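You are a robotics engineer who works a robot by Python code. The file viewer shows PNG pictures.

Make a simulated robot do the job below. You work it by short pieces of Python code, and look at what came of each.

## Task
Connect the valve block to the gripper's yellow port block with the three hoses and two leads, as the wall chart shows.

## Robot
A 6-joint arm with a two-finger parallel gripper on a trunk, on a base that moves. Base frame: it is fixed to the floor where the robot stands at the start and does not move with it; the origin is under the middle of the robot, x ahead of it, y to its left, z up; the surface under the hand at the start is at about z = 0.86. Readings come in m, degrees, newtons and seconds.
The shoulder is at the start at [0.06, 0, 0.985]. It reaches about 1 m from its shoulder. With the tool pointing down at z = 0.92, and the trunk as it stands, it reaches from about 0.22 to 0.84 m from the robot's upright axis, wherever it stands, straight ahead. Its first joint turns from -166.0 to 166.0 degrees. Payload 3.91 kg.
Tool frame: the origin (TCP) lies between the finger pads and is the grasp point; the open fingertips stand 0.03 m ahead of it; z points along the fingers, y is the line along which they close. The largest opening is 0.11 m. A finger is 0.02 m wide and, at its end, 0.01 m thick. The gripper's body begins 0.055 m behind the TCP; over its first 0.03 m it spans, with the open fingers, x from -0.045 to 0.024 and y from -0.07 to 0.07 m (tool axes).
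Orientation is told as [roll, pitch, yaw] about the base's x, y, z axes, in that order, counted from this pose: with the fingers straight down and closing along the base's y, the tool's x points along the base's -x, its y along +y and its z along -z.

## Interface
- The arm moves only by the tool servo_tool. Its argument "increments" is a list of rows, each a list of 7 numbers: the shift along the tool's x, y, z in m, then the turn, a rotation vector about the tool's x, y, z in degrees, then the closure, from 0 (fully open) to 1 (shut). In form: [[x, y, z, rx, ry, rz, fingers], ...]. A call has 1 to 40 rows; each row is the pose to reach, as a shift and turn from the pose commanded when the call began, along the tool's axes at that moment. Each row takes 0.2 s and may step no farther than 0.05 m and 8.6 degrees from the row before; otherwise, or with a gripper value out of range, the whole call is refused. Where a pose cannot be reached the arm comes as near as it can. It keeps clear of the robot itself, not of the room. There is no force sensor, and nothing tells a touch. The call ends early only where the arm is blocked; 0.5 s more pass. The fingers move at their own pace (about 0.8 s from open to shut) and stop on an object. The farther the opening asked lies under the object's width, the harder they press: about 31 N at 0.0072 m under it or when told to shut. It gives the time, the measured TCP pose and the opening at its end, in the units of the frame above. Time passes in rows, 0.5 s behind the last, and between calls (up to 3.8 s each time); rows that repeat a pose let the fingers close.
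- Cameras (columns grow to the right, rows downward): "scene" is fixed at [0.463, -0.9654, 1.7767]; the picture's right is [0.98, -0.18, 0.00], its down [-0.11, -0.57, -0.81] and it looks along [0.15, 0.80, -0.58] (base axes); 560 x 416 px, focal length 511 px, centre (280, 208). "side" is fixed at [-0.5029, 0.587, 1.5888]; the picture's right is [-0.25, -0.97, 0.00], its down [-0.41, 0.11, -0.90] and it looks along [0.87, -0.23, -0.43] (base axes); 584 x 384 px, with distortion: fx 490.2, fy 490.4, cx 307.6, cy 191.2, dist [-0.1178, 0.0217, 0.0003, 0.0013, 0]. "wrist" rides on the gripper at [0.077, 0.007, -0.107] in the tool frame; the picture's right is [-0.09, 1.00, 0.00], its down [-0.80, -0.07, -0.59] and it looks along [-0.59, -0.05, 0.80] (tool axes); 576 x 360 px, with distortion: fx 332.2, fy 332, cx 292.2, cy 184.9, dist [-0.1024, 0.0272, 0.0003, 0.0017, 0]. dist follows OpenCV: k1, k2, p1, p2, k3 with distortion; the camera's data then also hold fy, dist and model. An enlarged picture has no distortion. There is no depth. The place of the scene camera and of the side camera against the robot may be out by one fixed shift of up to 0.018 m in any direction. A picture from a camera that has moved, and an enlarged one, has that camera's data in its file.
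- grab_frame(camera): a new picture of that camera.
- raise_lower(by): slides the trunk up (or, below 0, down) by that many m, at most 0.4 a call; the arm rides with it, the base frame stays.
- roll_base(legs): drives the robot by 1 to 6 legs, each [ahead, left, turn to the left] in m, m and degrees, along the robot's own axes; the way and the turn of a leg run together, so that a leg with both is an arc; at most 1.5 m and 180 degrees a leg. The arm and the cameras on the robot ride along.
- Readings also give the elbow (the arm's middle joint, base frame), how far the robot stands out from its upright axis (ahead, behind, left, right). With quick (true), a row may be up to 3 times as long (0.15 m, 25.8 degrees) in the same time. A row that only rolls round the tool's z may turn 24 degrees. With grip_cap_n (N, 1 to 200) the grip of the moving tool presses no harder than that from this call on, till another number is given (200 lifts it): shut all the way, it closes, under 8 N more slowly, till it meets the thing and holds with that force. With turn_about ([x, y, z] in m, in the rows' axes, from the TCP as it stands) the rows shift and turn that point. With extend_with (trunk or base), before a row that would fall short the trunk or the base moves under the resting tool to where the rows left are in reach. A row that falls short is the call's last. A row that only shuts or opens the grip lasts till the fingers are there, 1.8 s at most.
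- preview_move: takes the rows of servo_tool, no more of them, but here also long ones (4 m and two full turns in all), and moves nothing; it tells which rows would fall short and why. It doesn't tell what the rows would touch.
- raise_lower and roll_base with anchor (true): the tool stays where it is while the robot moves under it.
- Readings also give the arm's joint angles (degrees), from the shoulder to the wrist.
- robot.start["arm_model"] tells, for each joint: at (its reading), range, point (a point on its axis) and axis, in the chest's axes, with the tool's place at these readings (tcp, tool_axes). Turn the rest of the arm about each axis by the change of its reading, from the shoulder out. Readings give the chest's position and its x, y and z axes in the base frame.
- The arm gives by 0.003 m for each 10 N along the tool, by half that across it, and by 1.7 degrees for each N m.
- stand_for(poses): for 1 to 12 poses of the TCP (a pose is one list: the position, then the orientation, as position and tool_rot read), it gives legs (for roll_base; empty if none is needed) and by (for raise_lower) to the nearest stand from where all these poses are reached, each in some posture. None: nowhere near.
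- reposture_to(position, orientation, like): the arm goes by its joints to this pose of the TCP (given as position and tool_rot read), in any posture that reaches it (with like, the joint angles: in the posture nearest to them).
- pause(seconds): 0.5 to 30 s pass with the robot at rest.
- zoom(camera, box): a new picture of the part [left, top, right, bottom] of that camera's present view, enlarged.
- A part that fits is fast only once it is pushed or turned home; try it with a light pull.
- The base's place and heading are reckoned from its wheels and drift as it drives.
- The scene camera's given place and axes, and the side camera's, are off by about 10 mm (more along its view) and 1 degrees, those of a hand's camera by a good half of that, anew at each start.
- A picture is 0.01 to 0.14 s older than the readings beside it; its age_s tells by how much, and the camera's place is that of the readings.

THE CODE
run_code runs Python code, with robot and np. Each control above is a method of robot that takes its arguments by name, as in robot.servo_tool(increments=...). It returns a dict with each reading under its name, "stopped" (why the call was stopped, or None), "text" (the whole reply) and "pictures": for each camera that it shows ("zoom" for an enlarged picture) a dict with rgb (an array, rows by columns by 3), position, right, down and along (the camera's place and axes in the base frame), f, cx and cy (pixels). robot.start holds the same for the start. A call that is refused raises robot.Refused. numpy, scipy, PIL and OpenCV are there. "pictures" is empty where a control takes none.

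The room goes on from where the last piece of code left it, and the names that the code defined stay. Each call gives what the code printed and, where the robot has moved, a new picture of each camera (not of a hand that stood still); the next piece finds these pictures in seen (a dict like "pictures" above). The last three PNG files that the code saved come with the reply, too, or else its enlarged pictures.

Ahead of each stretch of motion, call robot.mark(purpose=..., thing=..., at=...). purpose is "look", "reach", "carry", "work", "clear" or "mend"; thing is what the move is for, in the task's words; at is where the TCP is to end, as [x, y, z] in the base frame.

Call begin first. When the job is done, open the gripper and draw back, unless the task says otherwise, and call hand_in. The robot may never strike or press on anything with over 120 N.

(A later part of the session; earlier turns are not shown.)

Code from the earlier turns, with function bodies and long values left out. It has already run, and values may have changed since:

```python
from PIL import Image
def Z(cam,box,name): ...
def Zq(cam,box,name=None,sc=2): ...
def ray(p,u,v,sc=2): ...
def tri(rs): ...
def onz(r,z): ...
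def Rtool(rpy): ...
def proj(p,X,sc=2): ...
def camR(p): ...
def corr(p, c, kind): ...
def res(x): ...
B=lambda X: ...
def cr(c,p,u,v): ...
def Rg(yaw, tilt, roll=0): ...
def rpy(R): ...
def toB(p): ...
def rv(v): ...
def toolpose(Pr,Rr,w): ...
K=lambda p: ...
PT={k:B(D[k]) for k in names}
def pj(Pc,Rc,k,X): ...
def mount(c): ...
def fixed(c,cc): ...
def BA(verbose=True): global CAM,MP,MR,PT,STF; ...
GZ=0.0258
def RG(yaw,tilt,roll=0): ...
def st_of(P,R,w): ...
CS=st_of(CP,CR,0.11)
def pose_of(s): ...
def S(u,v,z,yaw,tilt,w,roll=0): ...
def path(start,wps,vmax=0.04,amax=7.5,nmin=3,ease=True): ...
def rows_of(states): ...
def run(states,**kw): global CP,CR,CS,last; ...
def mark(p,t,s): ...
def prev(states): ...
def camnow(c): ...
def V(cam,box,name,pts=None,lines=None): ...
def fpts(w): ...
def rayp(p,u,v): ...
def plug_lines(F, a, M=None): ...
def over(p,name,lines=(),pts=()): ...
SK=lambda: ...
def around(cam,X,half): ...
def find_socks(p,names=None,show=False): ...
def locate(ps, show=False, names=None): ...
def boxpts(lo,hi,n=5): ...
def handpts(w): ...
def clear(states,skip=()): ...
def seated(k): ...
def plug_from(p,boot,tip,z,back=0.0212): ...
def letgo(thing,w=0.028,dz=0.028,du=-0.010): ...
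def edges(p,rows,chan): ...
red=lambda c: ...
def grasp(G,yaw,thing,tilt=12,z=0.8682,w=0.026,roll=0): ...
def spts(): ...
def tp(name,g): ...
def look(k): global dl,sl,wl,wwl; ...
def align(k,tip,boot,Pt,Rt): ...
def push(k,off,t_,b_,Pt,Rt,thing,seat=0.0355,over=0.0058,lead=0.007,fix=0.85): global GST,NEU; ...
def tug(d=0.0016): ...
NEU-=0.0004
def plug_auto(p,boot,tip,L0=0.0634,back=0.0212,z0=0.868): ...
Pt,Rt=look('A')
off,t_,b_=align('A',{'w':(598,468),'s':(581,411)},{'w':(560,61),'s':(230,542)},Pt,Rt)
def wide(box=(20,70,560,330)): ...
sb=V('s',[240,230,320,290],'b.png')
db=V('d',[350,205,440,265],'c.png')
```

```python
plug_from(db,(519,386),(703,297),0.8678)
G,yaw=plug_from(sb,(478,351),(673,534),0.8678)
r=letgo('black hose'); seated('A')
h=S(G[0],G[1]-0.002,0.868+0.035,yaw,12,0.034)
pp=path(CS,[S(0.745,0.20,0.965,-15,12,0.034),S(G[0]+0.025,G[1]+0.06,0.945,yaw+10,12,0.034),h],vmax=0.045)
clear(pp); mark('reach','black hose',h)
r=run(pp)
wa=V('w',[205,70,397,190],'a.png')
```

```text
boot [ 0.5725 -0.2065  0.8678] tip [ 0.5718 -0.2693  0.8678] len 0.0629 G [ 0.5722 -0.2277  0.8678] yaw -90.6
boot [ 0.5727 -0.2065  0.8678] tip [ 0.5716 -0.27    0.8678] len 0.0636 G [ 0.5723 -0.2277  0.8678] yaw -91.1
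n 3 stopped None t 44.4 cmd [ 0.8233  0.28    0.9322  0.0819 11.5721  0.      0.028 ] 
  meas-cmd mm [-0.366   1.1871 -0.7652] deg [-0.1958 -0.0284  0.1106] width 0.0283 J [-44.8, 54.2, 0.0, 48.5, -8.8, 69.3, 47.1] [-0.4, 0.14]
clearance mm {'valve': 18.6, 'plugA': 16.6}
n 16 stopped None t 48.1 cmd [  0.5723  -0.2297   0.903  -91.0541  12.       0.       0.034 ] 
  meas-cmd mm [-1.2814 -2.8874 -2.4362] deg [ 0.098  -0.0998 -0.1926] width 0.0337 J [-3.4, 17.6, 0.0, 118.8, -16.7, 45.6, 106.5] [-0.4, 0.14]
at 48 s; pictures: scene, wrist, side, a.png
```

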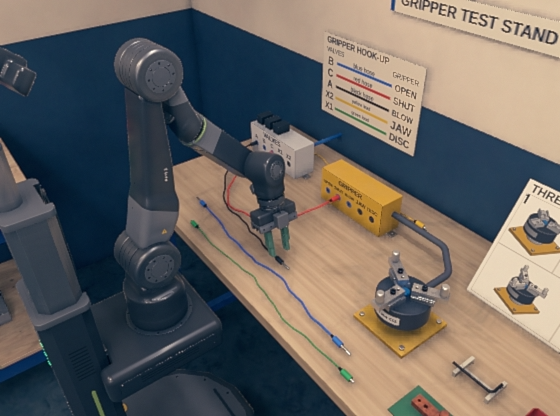

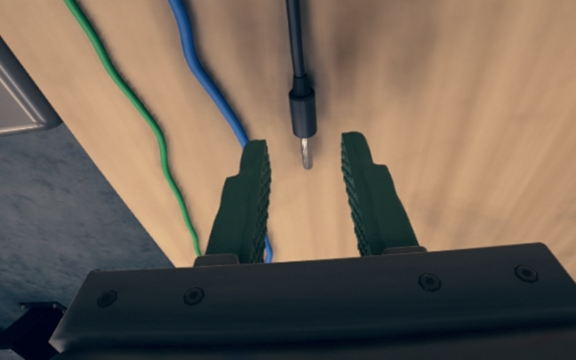

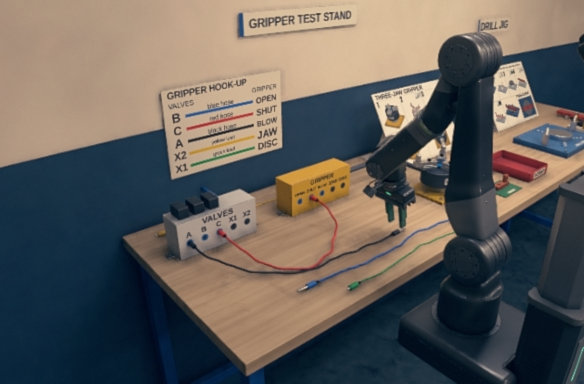

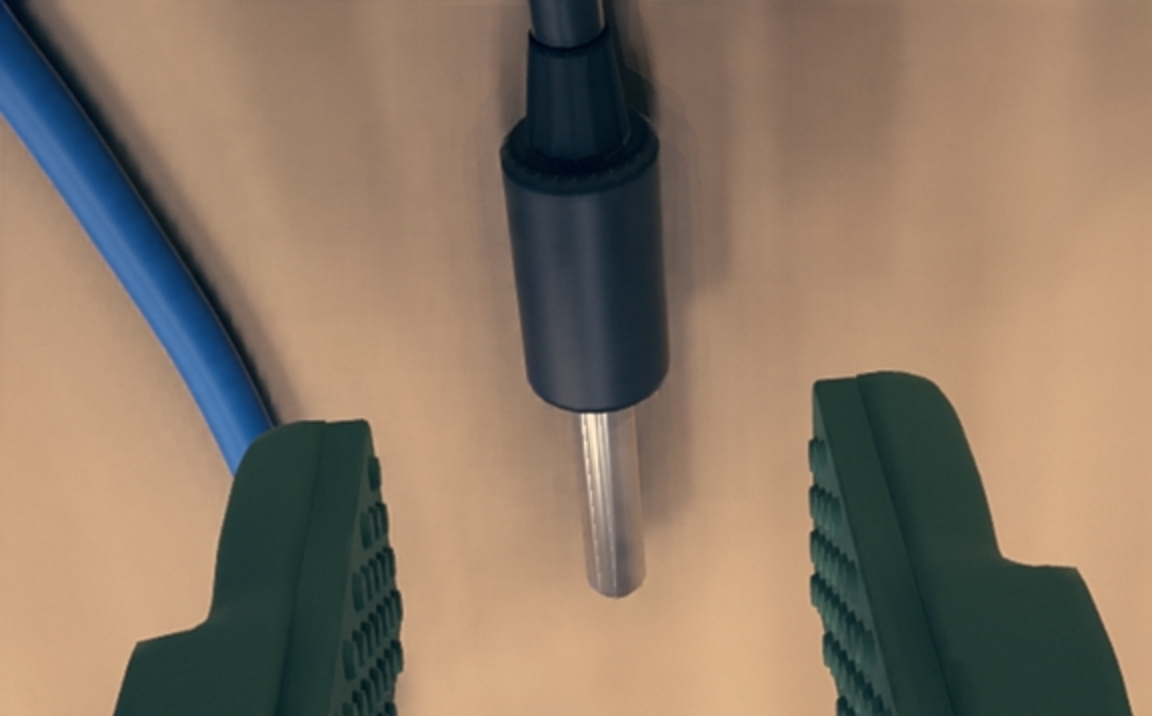

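```python
G,yaw=plug_auto(wa,(568,30),(616,574))
r=grasp(G,yaw,'black hose',z=G[2]+0.0002)
wg=V('w',[225,105,385,265],'a.png')
```

```text
z by length 0.8689
boot [ 0.5733 -0.2059  0.8686] tip [ 0.5722 -0.2694  0.8686] len 0.0635 G [ 0.573  -0.2271  0.8686] yaw -91.0
clearance mm {'table': 1.4}
n 5 stopped None t 50.4 cmd [  0.573   -0.2271   0.8688 -90.9528  12.       0.       0.    ] 
  meas-cmd mm [-1.0694 -0.6339 -0.747 ] deg [0.3014 0.0934 0.1648] width 0.0125 J [-4.0, 22.4, 0.0, 121.1, -18.9, 39.0, 109.8] [-0.4, 0.14]
at 50 s; pictures: scene, wrist, side, a.png
```

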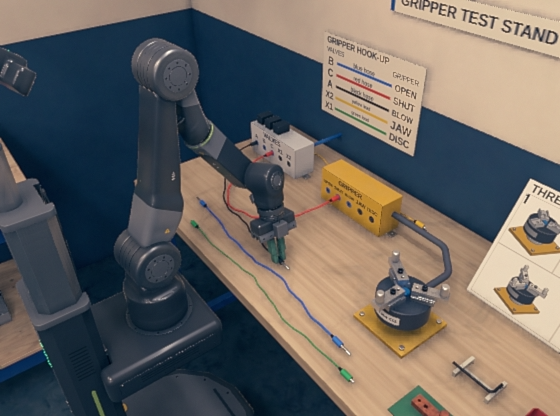

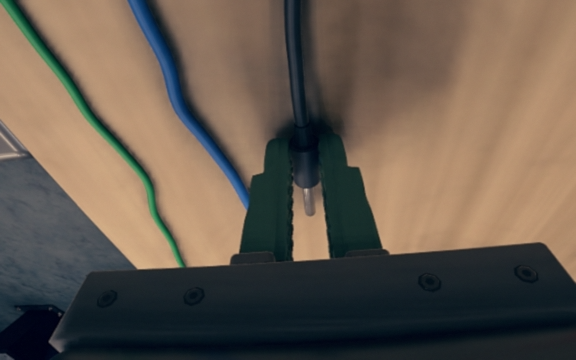

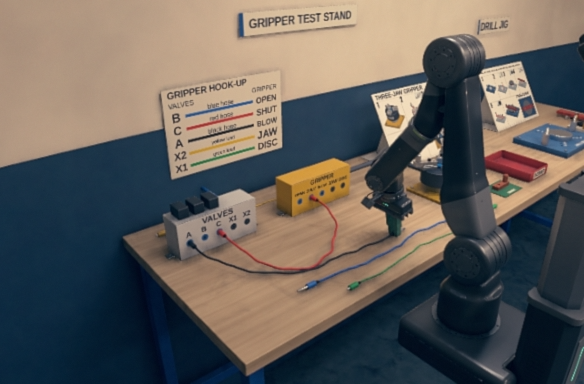

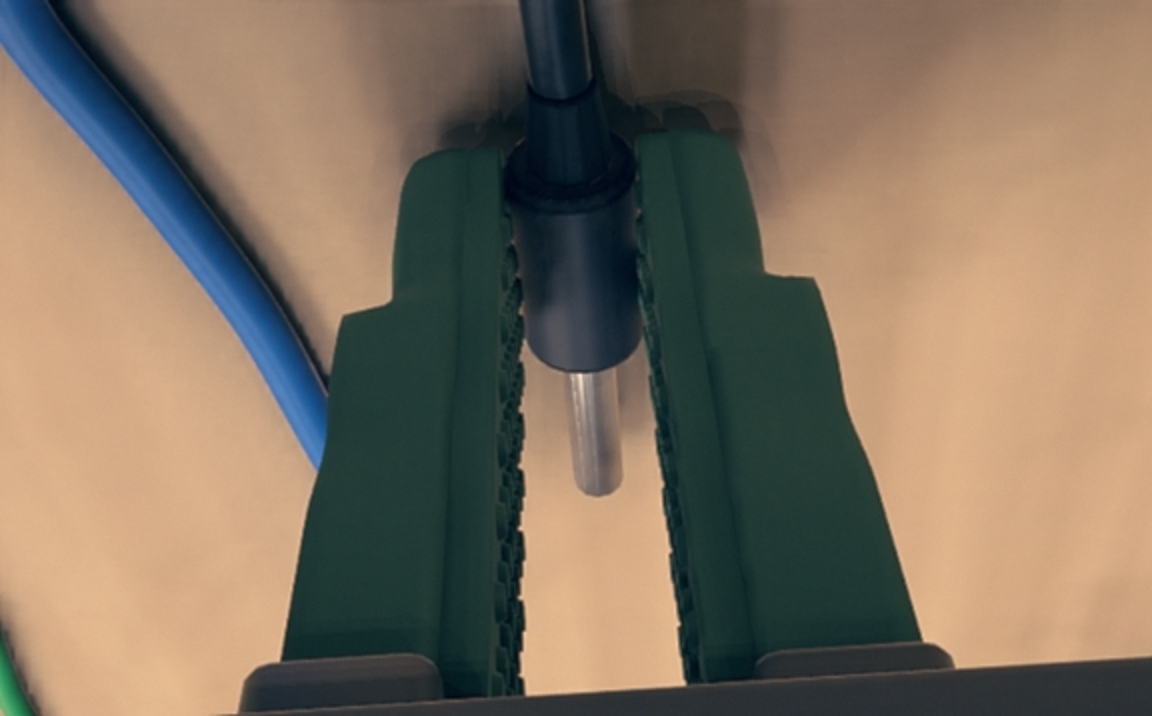

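```python
pre=S(0.8493-0.043-0.014,PT['BLOW'][1]-0.0015,0.9072,0.2,12,0)
pp=path(CS,[S(0.58,-0.222,0.91,-86,12,0),S(0.68,-0.20,0.965,-40,12,0),S(0.765,-0.1935,0.922,-6,12,0),pre],vmax=0.035)
clear(pp); mark('carry','black hose',pre)
r=run(pp)
def look(k):
    global wl,sl,dl,wwl
    wl=V('w',[225,105,385,265],'a.png')
    Xc=PT[k]-[0.02,0,0]
    sl=V('s',around('s',Xc,24),'b.png',{k:PT[k]})
    dl=V('d',around('d',Xc,22),'c.png',{k:PT[k]})
    return loc(wl)
def loc(p): return locate([wide((10,130,250,280)),wide((350,110,576,250)),p])
Pt,Rt=look('BLOW')
```

```text
clearance mm {'table': 6.8, 'plugSHUT': 25.9}
n 15 stopped None t 54.0 cmd [ 0.7923 -0.1932  0.9072  0.2    12.      0.      0.    ] 
  meas-cmd mm [ 0.074   0.5705 -2.2362] deg [ 0.1957 -0.0998 -0.2256] width 0.0125 J [-1.4, 34.7, 0.0, 87.5, -0.1, 45.6, 1.5] [-0.4, 0.14]
b.png BLOW [671.9 352.9]
c.png BLOW [480.9 319.7]
used ['JAW', 'DISC', 'OPEN', 'BLOW', 'JAW'] G true [ 0.793  -0.192   0.9076] rot [ 0.1924 -0.002  -0.1891] res 0.1
at 54 s; pictures: scene, wrist, side, a.png, b.png, c.png
```

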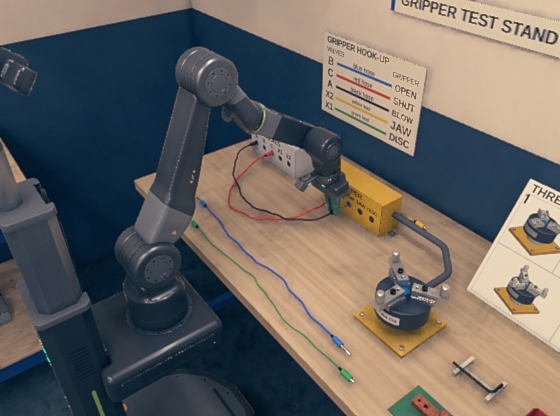

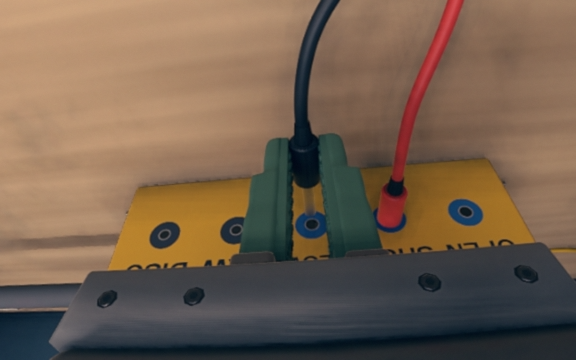

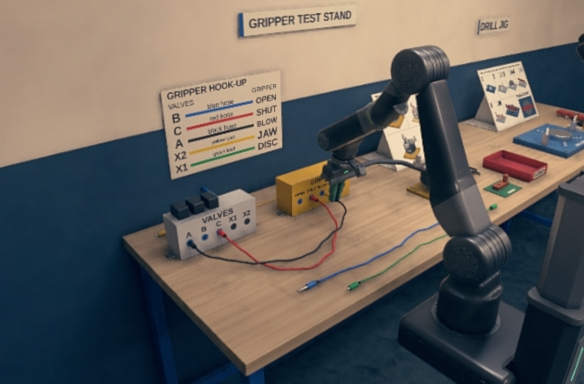

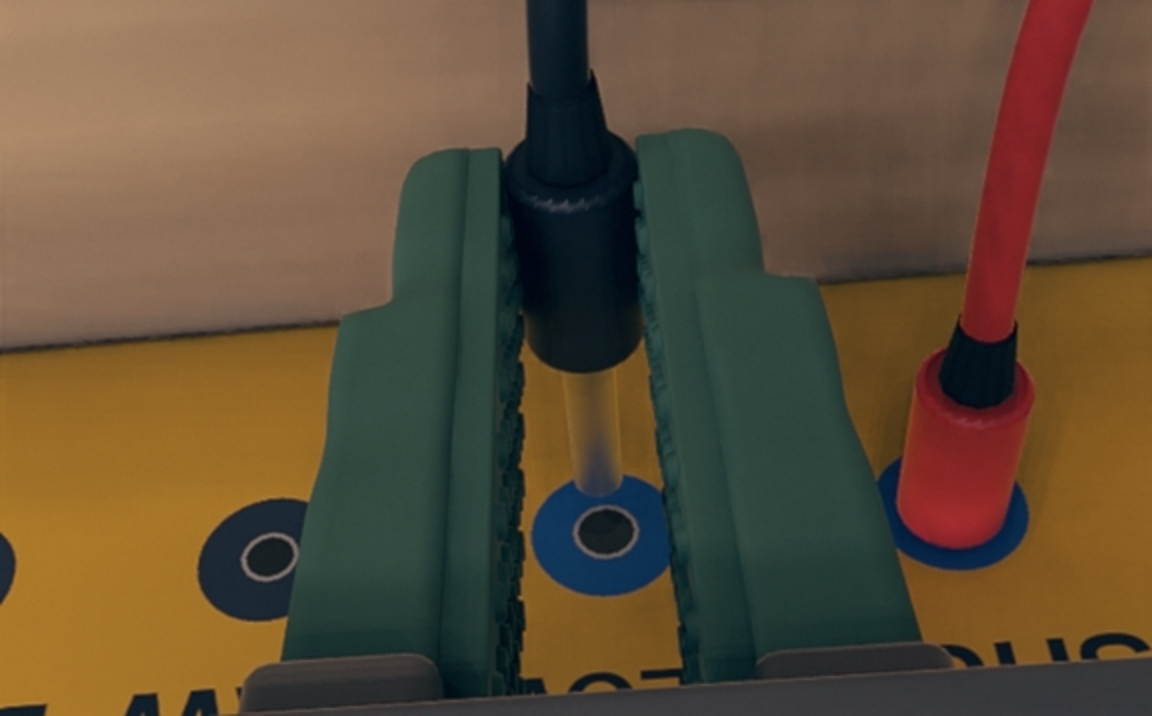

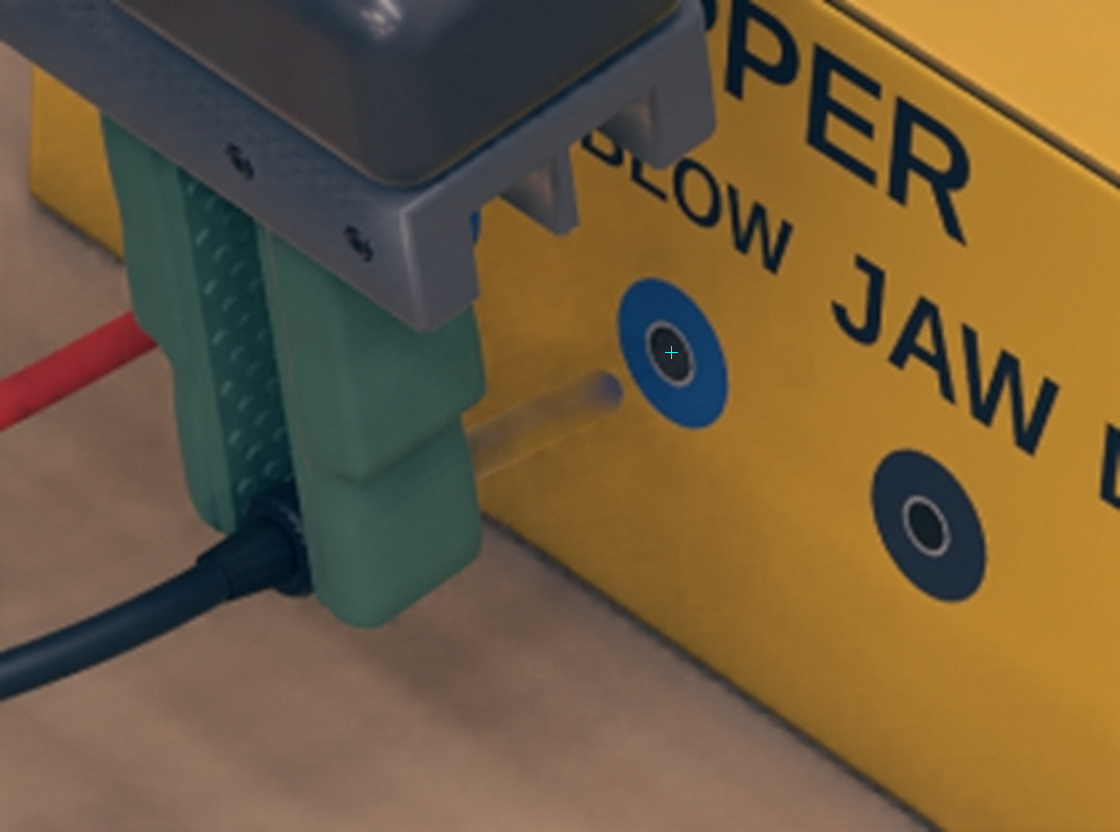

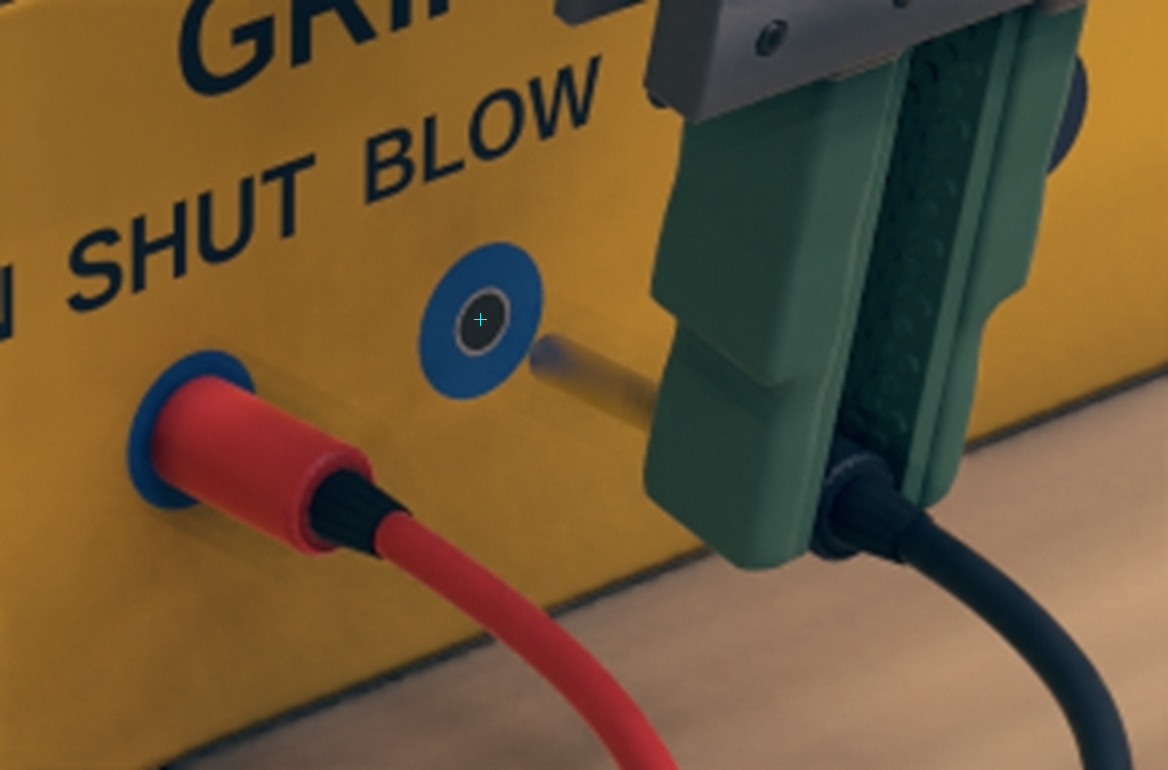

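```python
off,t_,b_=align('BLOW',{'w':(598,474),'s':(602,391),'d':(551,356)},{'w':(561,80),'s':(211,578),'d':(914,537)},Pt,Rt)
assert np.abs(off[1:]).max()<0.003
def push(k,off,t_,b_,Pt,Rt,thing,seat=0.0356,over=0.0058,lead=0.007,fix=0.7):
    global NEU,GST
    G=Pt+Rt@[0,0,GZ]; a=t_-b_
    dy=-(np.degrees(np.arctan2(a[1],a[0]))-0.2)*fix; dp=-np.degrees(np.arctan2(a[2],a[0]))*fix
    L=(t_-G)[0]
    s=CS.copy(); s[3]+=dy; s[4]+=dp
    s[1]+=off[1]-L*np.radians(dy); s[2]+=off[2]-L*np.radians(dp)
    trav=PT[k][0]-seat-b_[0]; NEU=CS[0]+trav; GST=G[0]+trav
    s1=s.copy(); s1[0]+=lead; s2=s.copy(); s2[0]=NEU+over
    n=int(np.ceil((s2[0]-s1[0])/0.008)); pp=[s1]+[s1+(s2-s1)*i/n for i in range(1,n+1)]
    print('neutral',round(NEU,4),'expected G at stop',round(GST,4)); clear(pp); mark('work',thing,s2)
    r=run(pp)
    p=V('w',[225,105,385,265],'a.png'); Pq,Rq=loc(p); NEU+=np.clip((Pq+Rq@[0,0,GZ])[0]-GST,-0.001,0.001); return Pq,Rq
def tug(d=0.0016):
    s=CS.copy(); s[0]=NEU-d
    r=run([(CS+s)/2,s])
    p=V('w',[225,105,385,265],'a.png'); return loc(p)
Pt2,Rt2=push('BLOW',off,t_,b_,Pt,Rt,'black hose')
```

```text
tip [ 0.8372 -0.192   0.9052] 0.4 boot [ 0.7739 -0.192   0.905 ] 0.7 len 0.0633
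socket-tip mm [12.0951  0.3578  0.5021] yaw -0.01 pitch up 0.17 tip-G [44.2068 -0.0512 -2.3704] boot-G [-19.0882  -0.0369  -2.5637]
neutral 0.8321 expected G at stop 0.8328
clearance mm {'yellow': 0.4, 'plugSHUT': 21.2}
n 6 stopped None t 55.4 cmd [ 0.8379 -0.1929  0.9078  0.3491 11.8775  0.      0.    ] 
  meas-cmd mm [-4.2407 -0.2836  0.1558] deg [-0.0053  0.7775  0.0835] width 0.0125 J [-1.3, 39.4, 0.0, 79.1, -0.1, 50.3, 0.9] [-0.4, 0.14]
used ['JAW', 'DISC', 'OPEN', 'JAW'] G true [ 0.8327 -0.1919  0.9084] rot [-0.0538  0.0082  0.1323] res 0.1
at 55 s; pictures: scene, wrist, side, a.png
```

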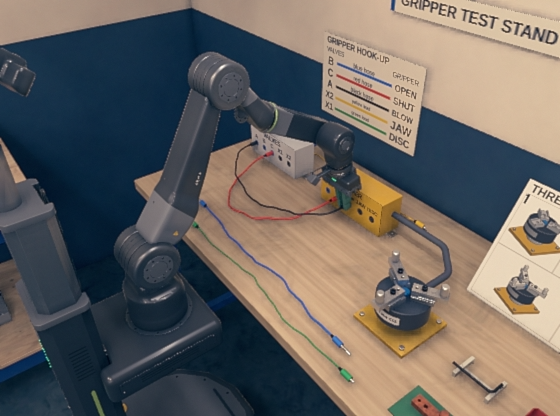

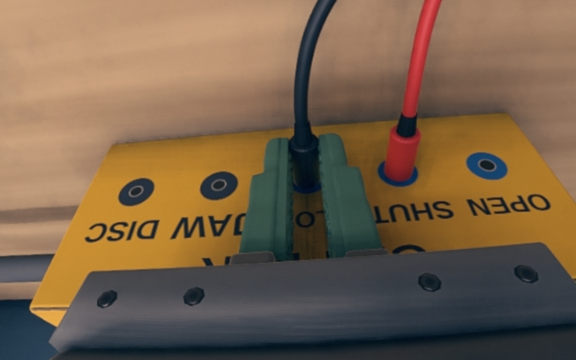

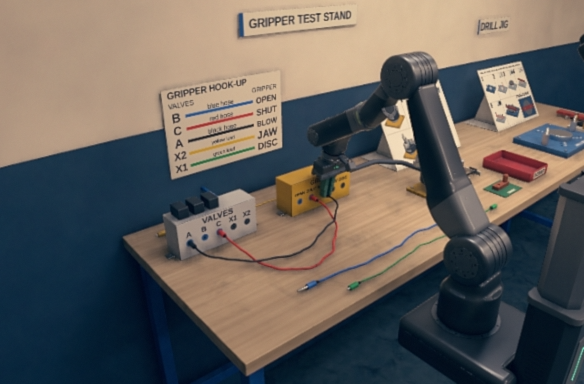

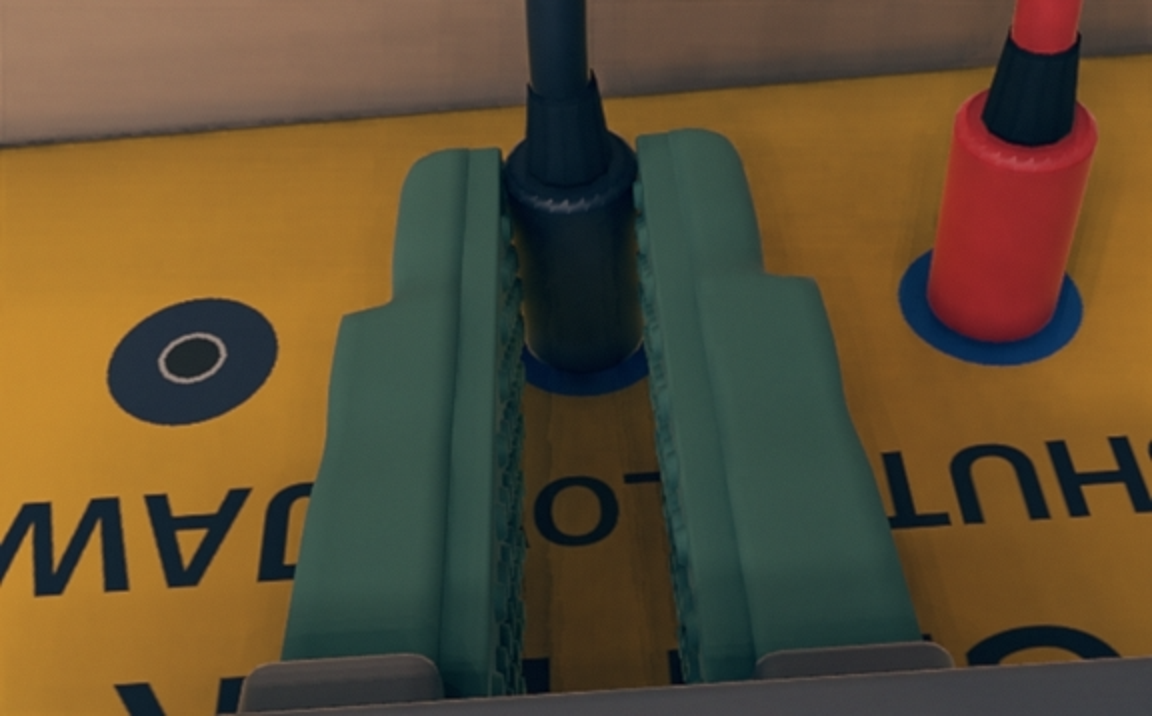

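```python
Pt3,Rt3=tug()
db=V('d',[285,255,375,315],'b.png',{k:PT[k] for k in('blu1tip','blu1boot','grn1tip','grn1boot')})
print({k:PT[k] for k in('blu1tip','blu1boot','grn1tip','grn1boot')})
```

```text
n 2 stopped None t 56.2 cmd [ 0.8304 -0.1929  0.9078  0.3491 11.8775  0.      0.    ] 
  meas-cmd mm [ 3.0035 -0.3754 -0.2442] deg [0.0972 0.0784 0.3041] width 0.0125 J [-1.2, 38.8, 0.0, 80.0, 0.1, 49.2, 0.7] [-0.4, 0.14]
used ['JAW', 'DISC', 'OPEN', 'JAW'] G true [ 0.8327 -0.1919  0.9082] rot [ 0.0722 -0.0045  0.2165] res 0.2
b.png blu1tip [172.3 461.3]
b.png blu1boot [437.4 334.2]
b.png grn1tip [803.9 438.9]
b.png grn1boot [970.2 347. ]
{'blu1tip': array([0.542 , 0.1598, 0.8673]), 'blu1boot': array([0.5394, 0.0958, 0.8678]), 'grn1tip': array([0.4706, 0.0643, 0.8669]), 'grn1boot': array([0.4699, 0.0202, 0.8677])}
at 56 s; pictures: scene, wrist, side, a.png, b.png
```

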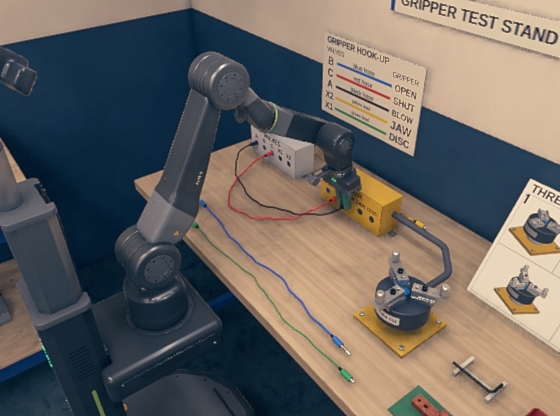

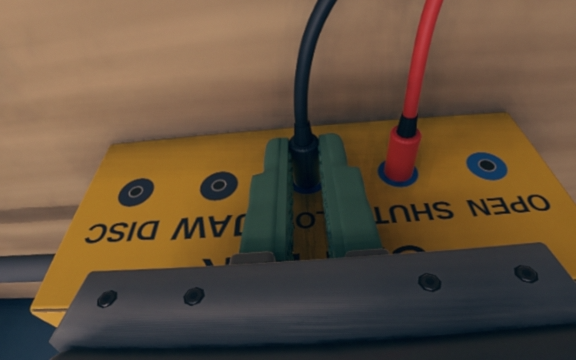

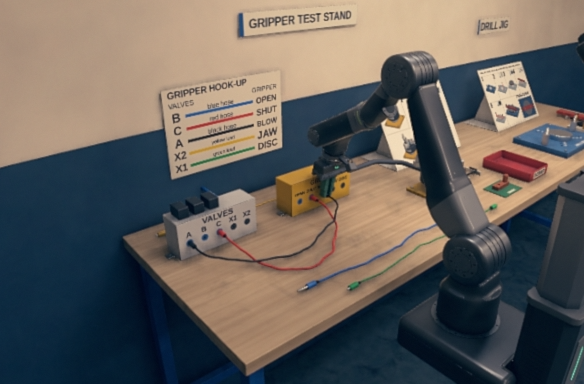

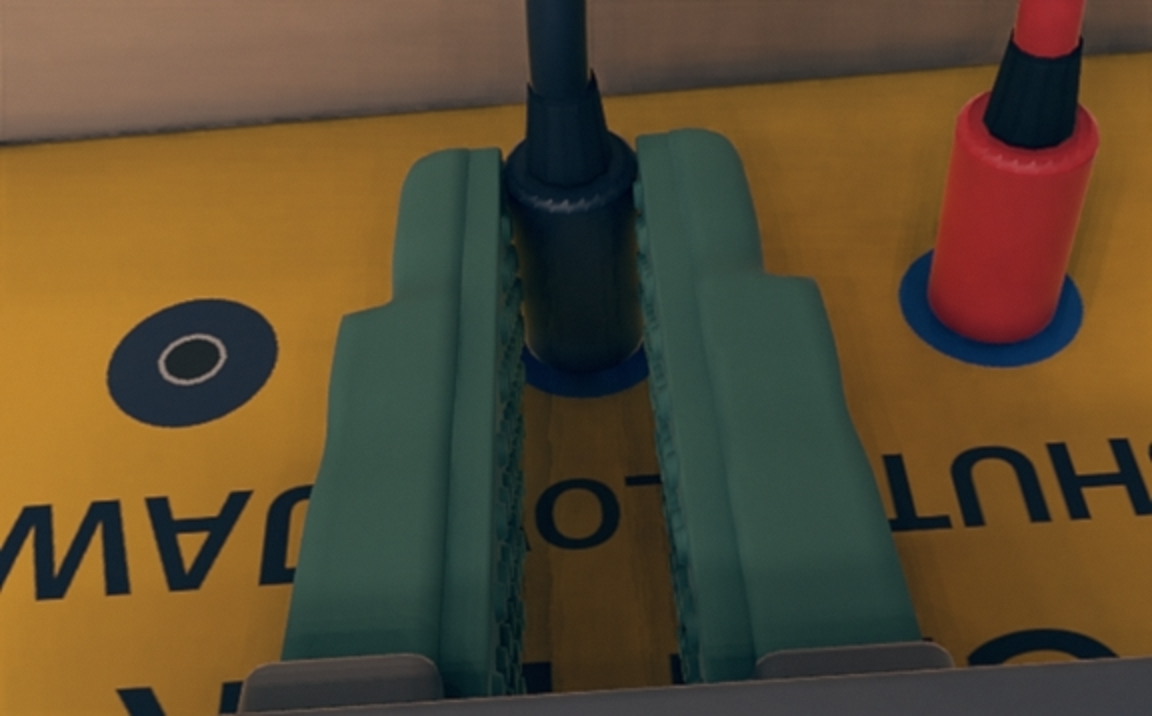

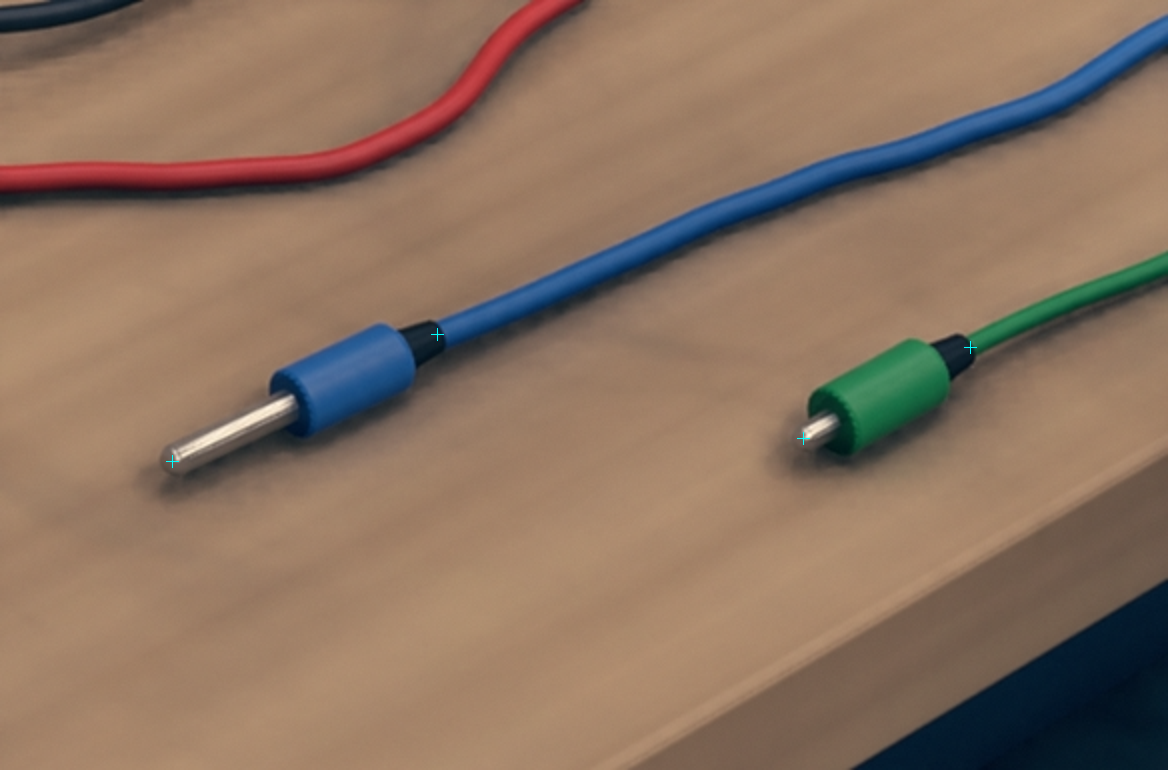

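```python
G,yaw=plug_from(db,(437,334),(176,460),0.8678)
r=letgo('black hose'); seated('BLOW')
h=S(G[0]+0.001,G[1]+0.001,0.868+0.032,yaw,12,0.034)
pp=path(CS,[S(0.745,-0.13,0.965,15,12,0.034),S(G[0]+0.03,G[1]-0.04,0.94,yaw-10,12,0.034),h],vmax=0.045)
clear(pp); mark('reach','blue hose',h)
r=run(pp)
wa=V('w',[205,68,397,188],'a.png')
```

```text
boot [0.5395 0.0958 0.8678] tip [0.5414 0.1594 0.8678] len 0.0636 G [0.5402 0.117  0.8678] yaw 88.3
n 3 stopped None t 57.7 cmd [ 0.8204 -0.1929  0.9358  0.3491 11.8775  0.      0.028 ] 
  meas-cmd mm [-0.7658 -0.987  -1.2442] deg [0.0972 0.0784 0.3041] width 0.0282 J [-1.2, 35.4, 0.0, 80.6, 0.1, 52.0, 0.6] [-0.4, 0.14]
clearance mm {'yellow': 22.4, 'plugSHUT': 23.9, 'plugBLOW': 20.9}
n 15 stopped None t 61.1 cmd [ 0.5412  0.118   0.9    88.3199 12.      0.      0.034 ] 
  meas-cmd mm [-2.8829 -0.4746  1.4638] deg [ 0.1    -0.0029  0.0127] width 0.0334 J [-47.7, 20.5, 0.0, 109.2, 11.7, 41.5, -48.9] [-0.4, 0.14]
at 61 s; pictures: scene, wrist, side, a.png
```

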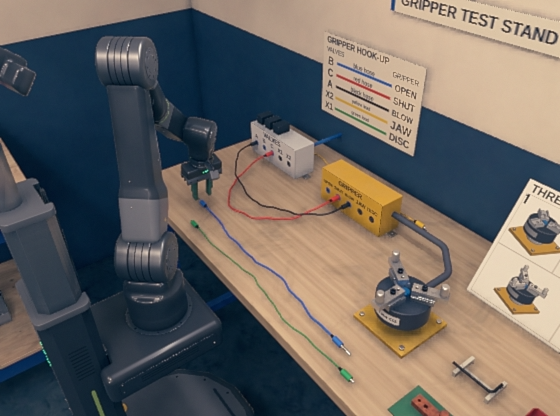

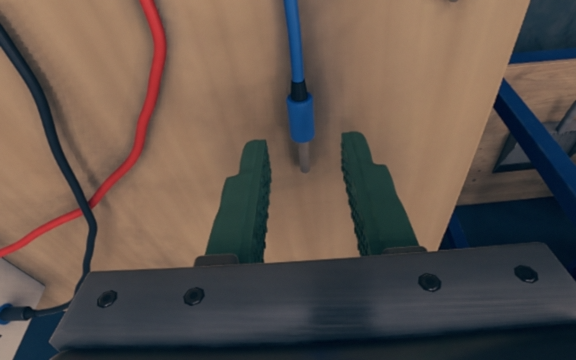

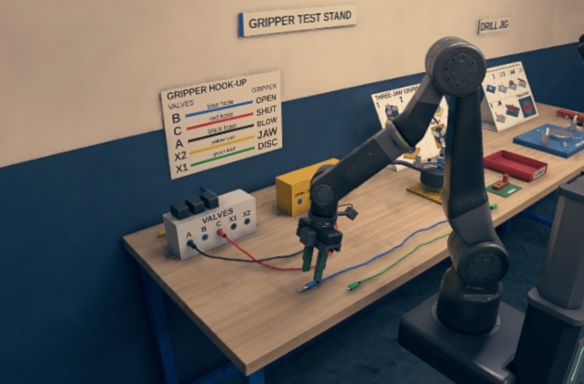

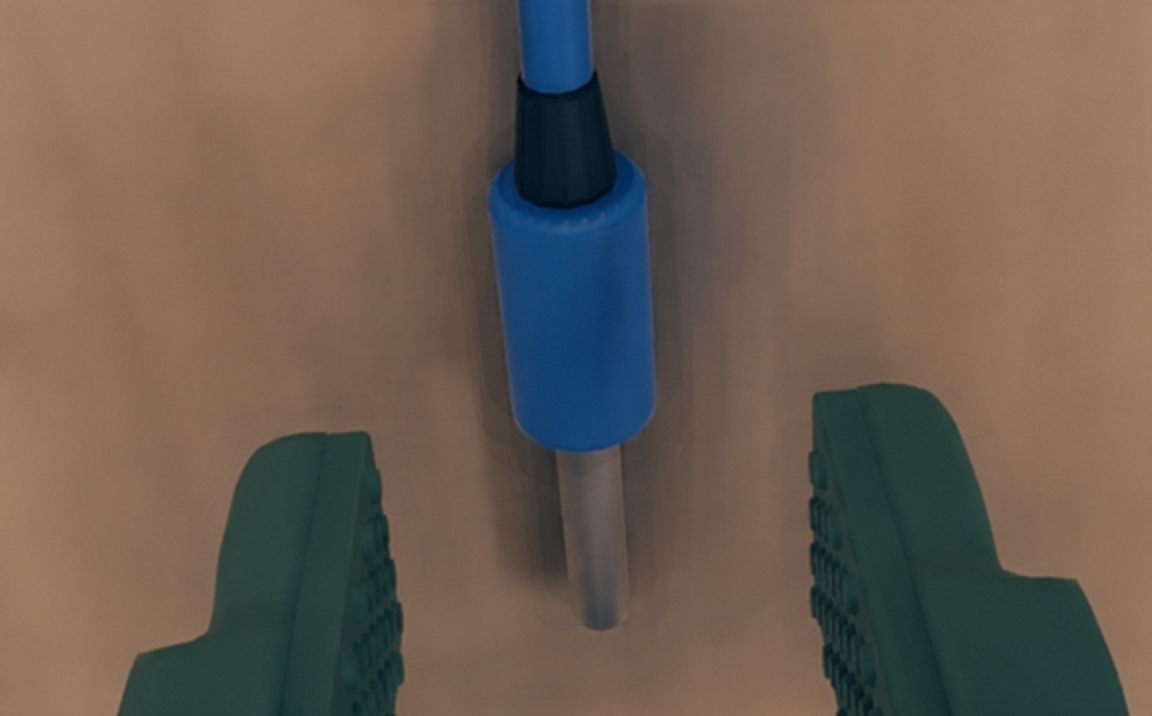

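```python
G,yaw=plug_auto(wa,(557,76),(601,606),z0=0.866)
assert 0.8635<G[2]<0.868
r=grasp(G,yaw,'blue hose',z=G[2])
wg=V('w',[225,105,385,265],'a.png')
sb=V('s',[215,125,315,200],'b.png',{'Bpre':PT['B']-[0.08,0,0],'Bpre2':PT['B']-[0.12,0,0]})
db=V('d',[170,215,280,287],'c.png',{'Bpre':PT['B']-[0.08,0,0],'Bpre2':PT['B']-[0.12,0,0]})
```

```text
z by length 0.8657
boot [0.5412 0.097  0.8658] tip [0.5436 0.1603 0.8658] len 0.0634 G [0.542  0.1182 0.8658] yaw 87.8
clearance mm {'table': -1.6}
n 5 stopped None t 63.7 cmd [ 0.542   0.1182  0.8658 87.8399 12.      0.      0.    ] 
  meas-cmd mm [-0.4695  0.4003 -0.1004] deg [-0.0962  0.1015  0.0134] width 0.0125 J [-47.5, 25.2, 0.0, 110.3, 13.2, 35.9, -50.5] [-0.4, 0.14]
b.png Bpre [335.6 329.2]
b.png Bpre2 [223.2 370.2]
c.png Bpre [540.6 365. ]
c.png Bpre2 [627.1 432.7]
at 64 s; pictures: scene, wrist, side, a.png, b.png, c.png
```

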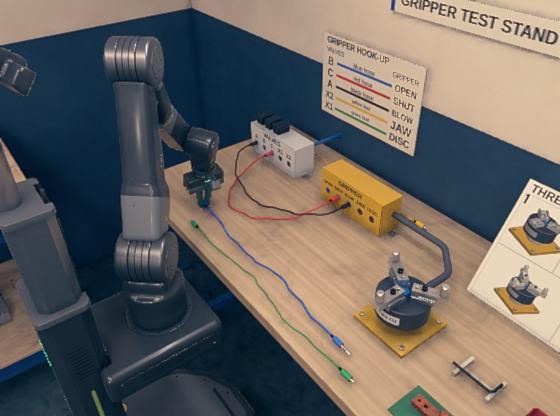

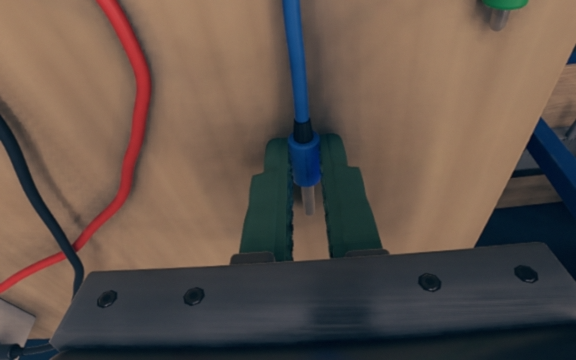

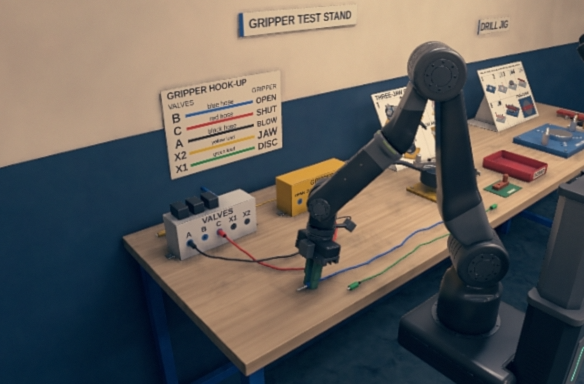

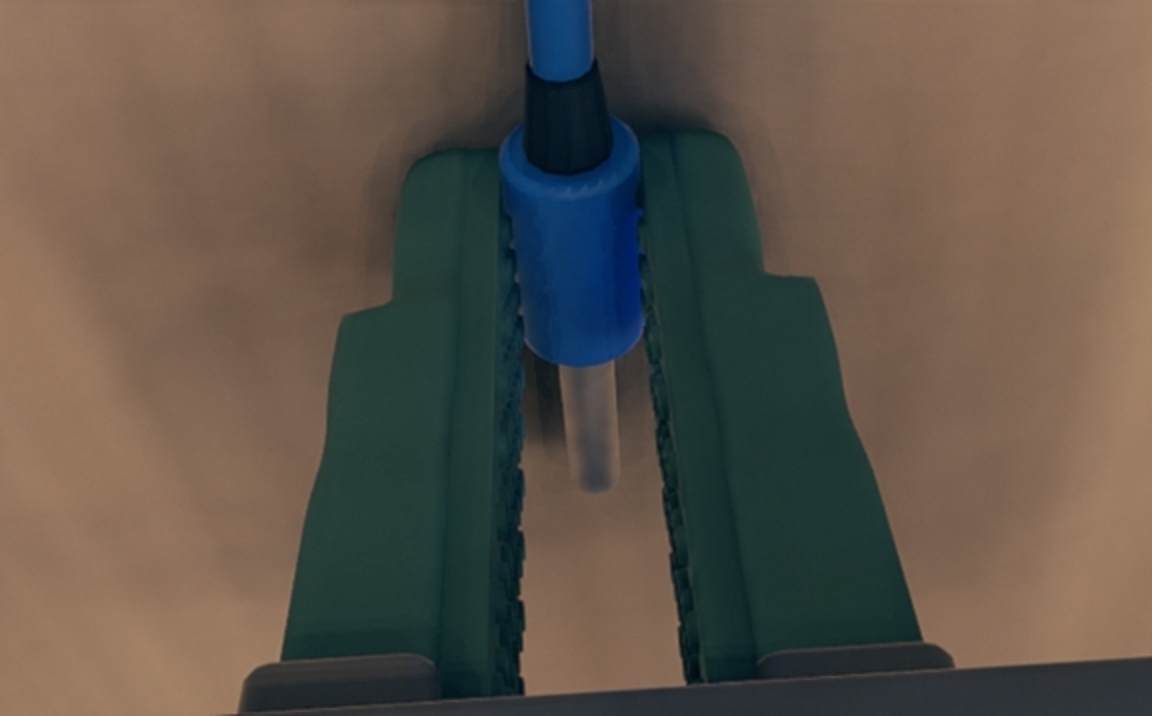

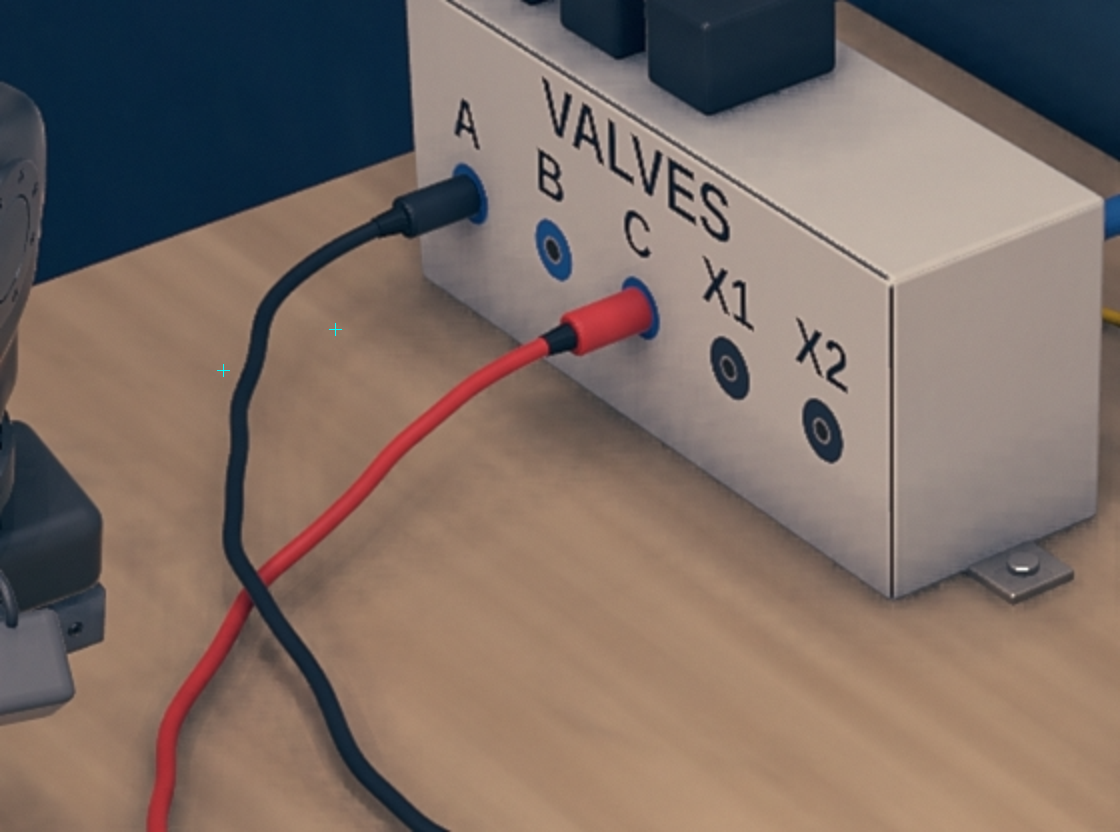

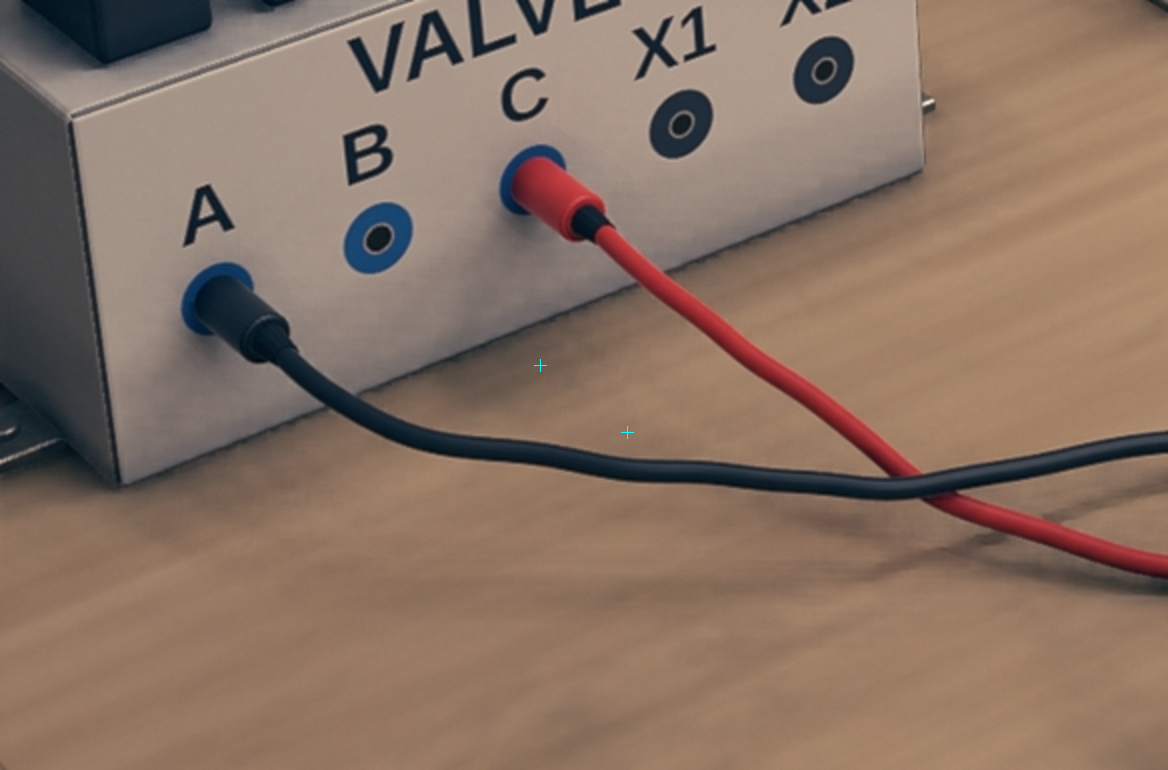

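```python
pre=S(0.8479-0.0425-0.013,PT['B'][1]+0.0013,0.9040,0.2,12,0)
pp=path(CS,[S(0.55,0.13,0.91,83,12,0),S(0.69,0.222,0.95,32,12,0),S(0.775,0.2342,0.927,3,12,0),pre],vmax=0.035)
clear(pp); mark('carry','blue hose',pre)
r=run(pp)
Pt,Rt=look('B')
```

```text
clearance mm {'table': 3.7, 'plugC': 24.0, 'plugA': 22.6}
n 15 stopped None t 67.7 cmd [ 0.7924  0.2342  0.904   0.2    12.      0.      0.    ] 
  meas-cmd mm [-1.6314  0.0083  1.7638] deg [-0.0968 -0.2005  0.1116] width 0.0125 J [-43.8, 48.4, 0.0, 64.5, -9.8, 58.5, 48.0] [-0.4, 0.14]
b.png B [661.  381.7]
c.png B [479.4 299.4]
used ['X1', 'X2', 'B'] G true [0.7909 0.2335 0.9065] rot [-0.0933 -0.0039  0.1377] res 0.2
at 68 s; pictures: scene, wrist, side, a.png, b.png, c.png
```

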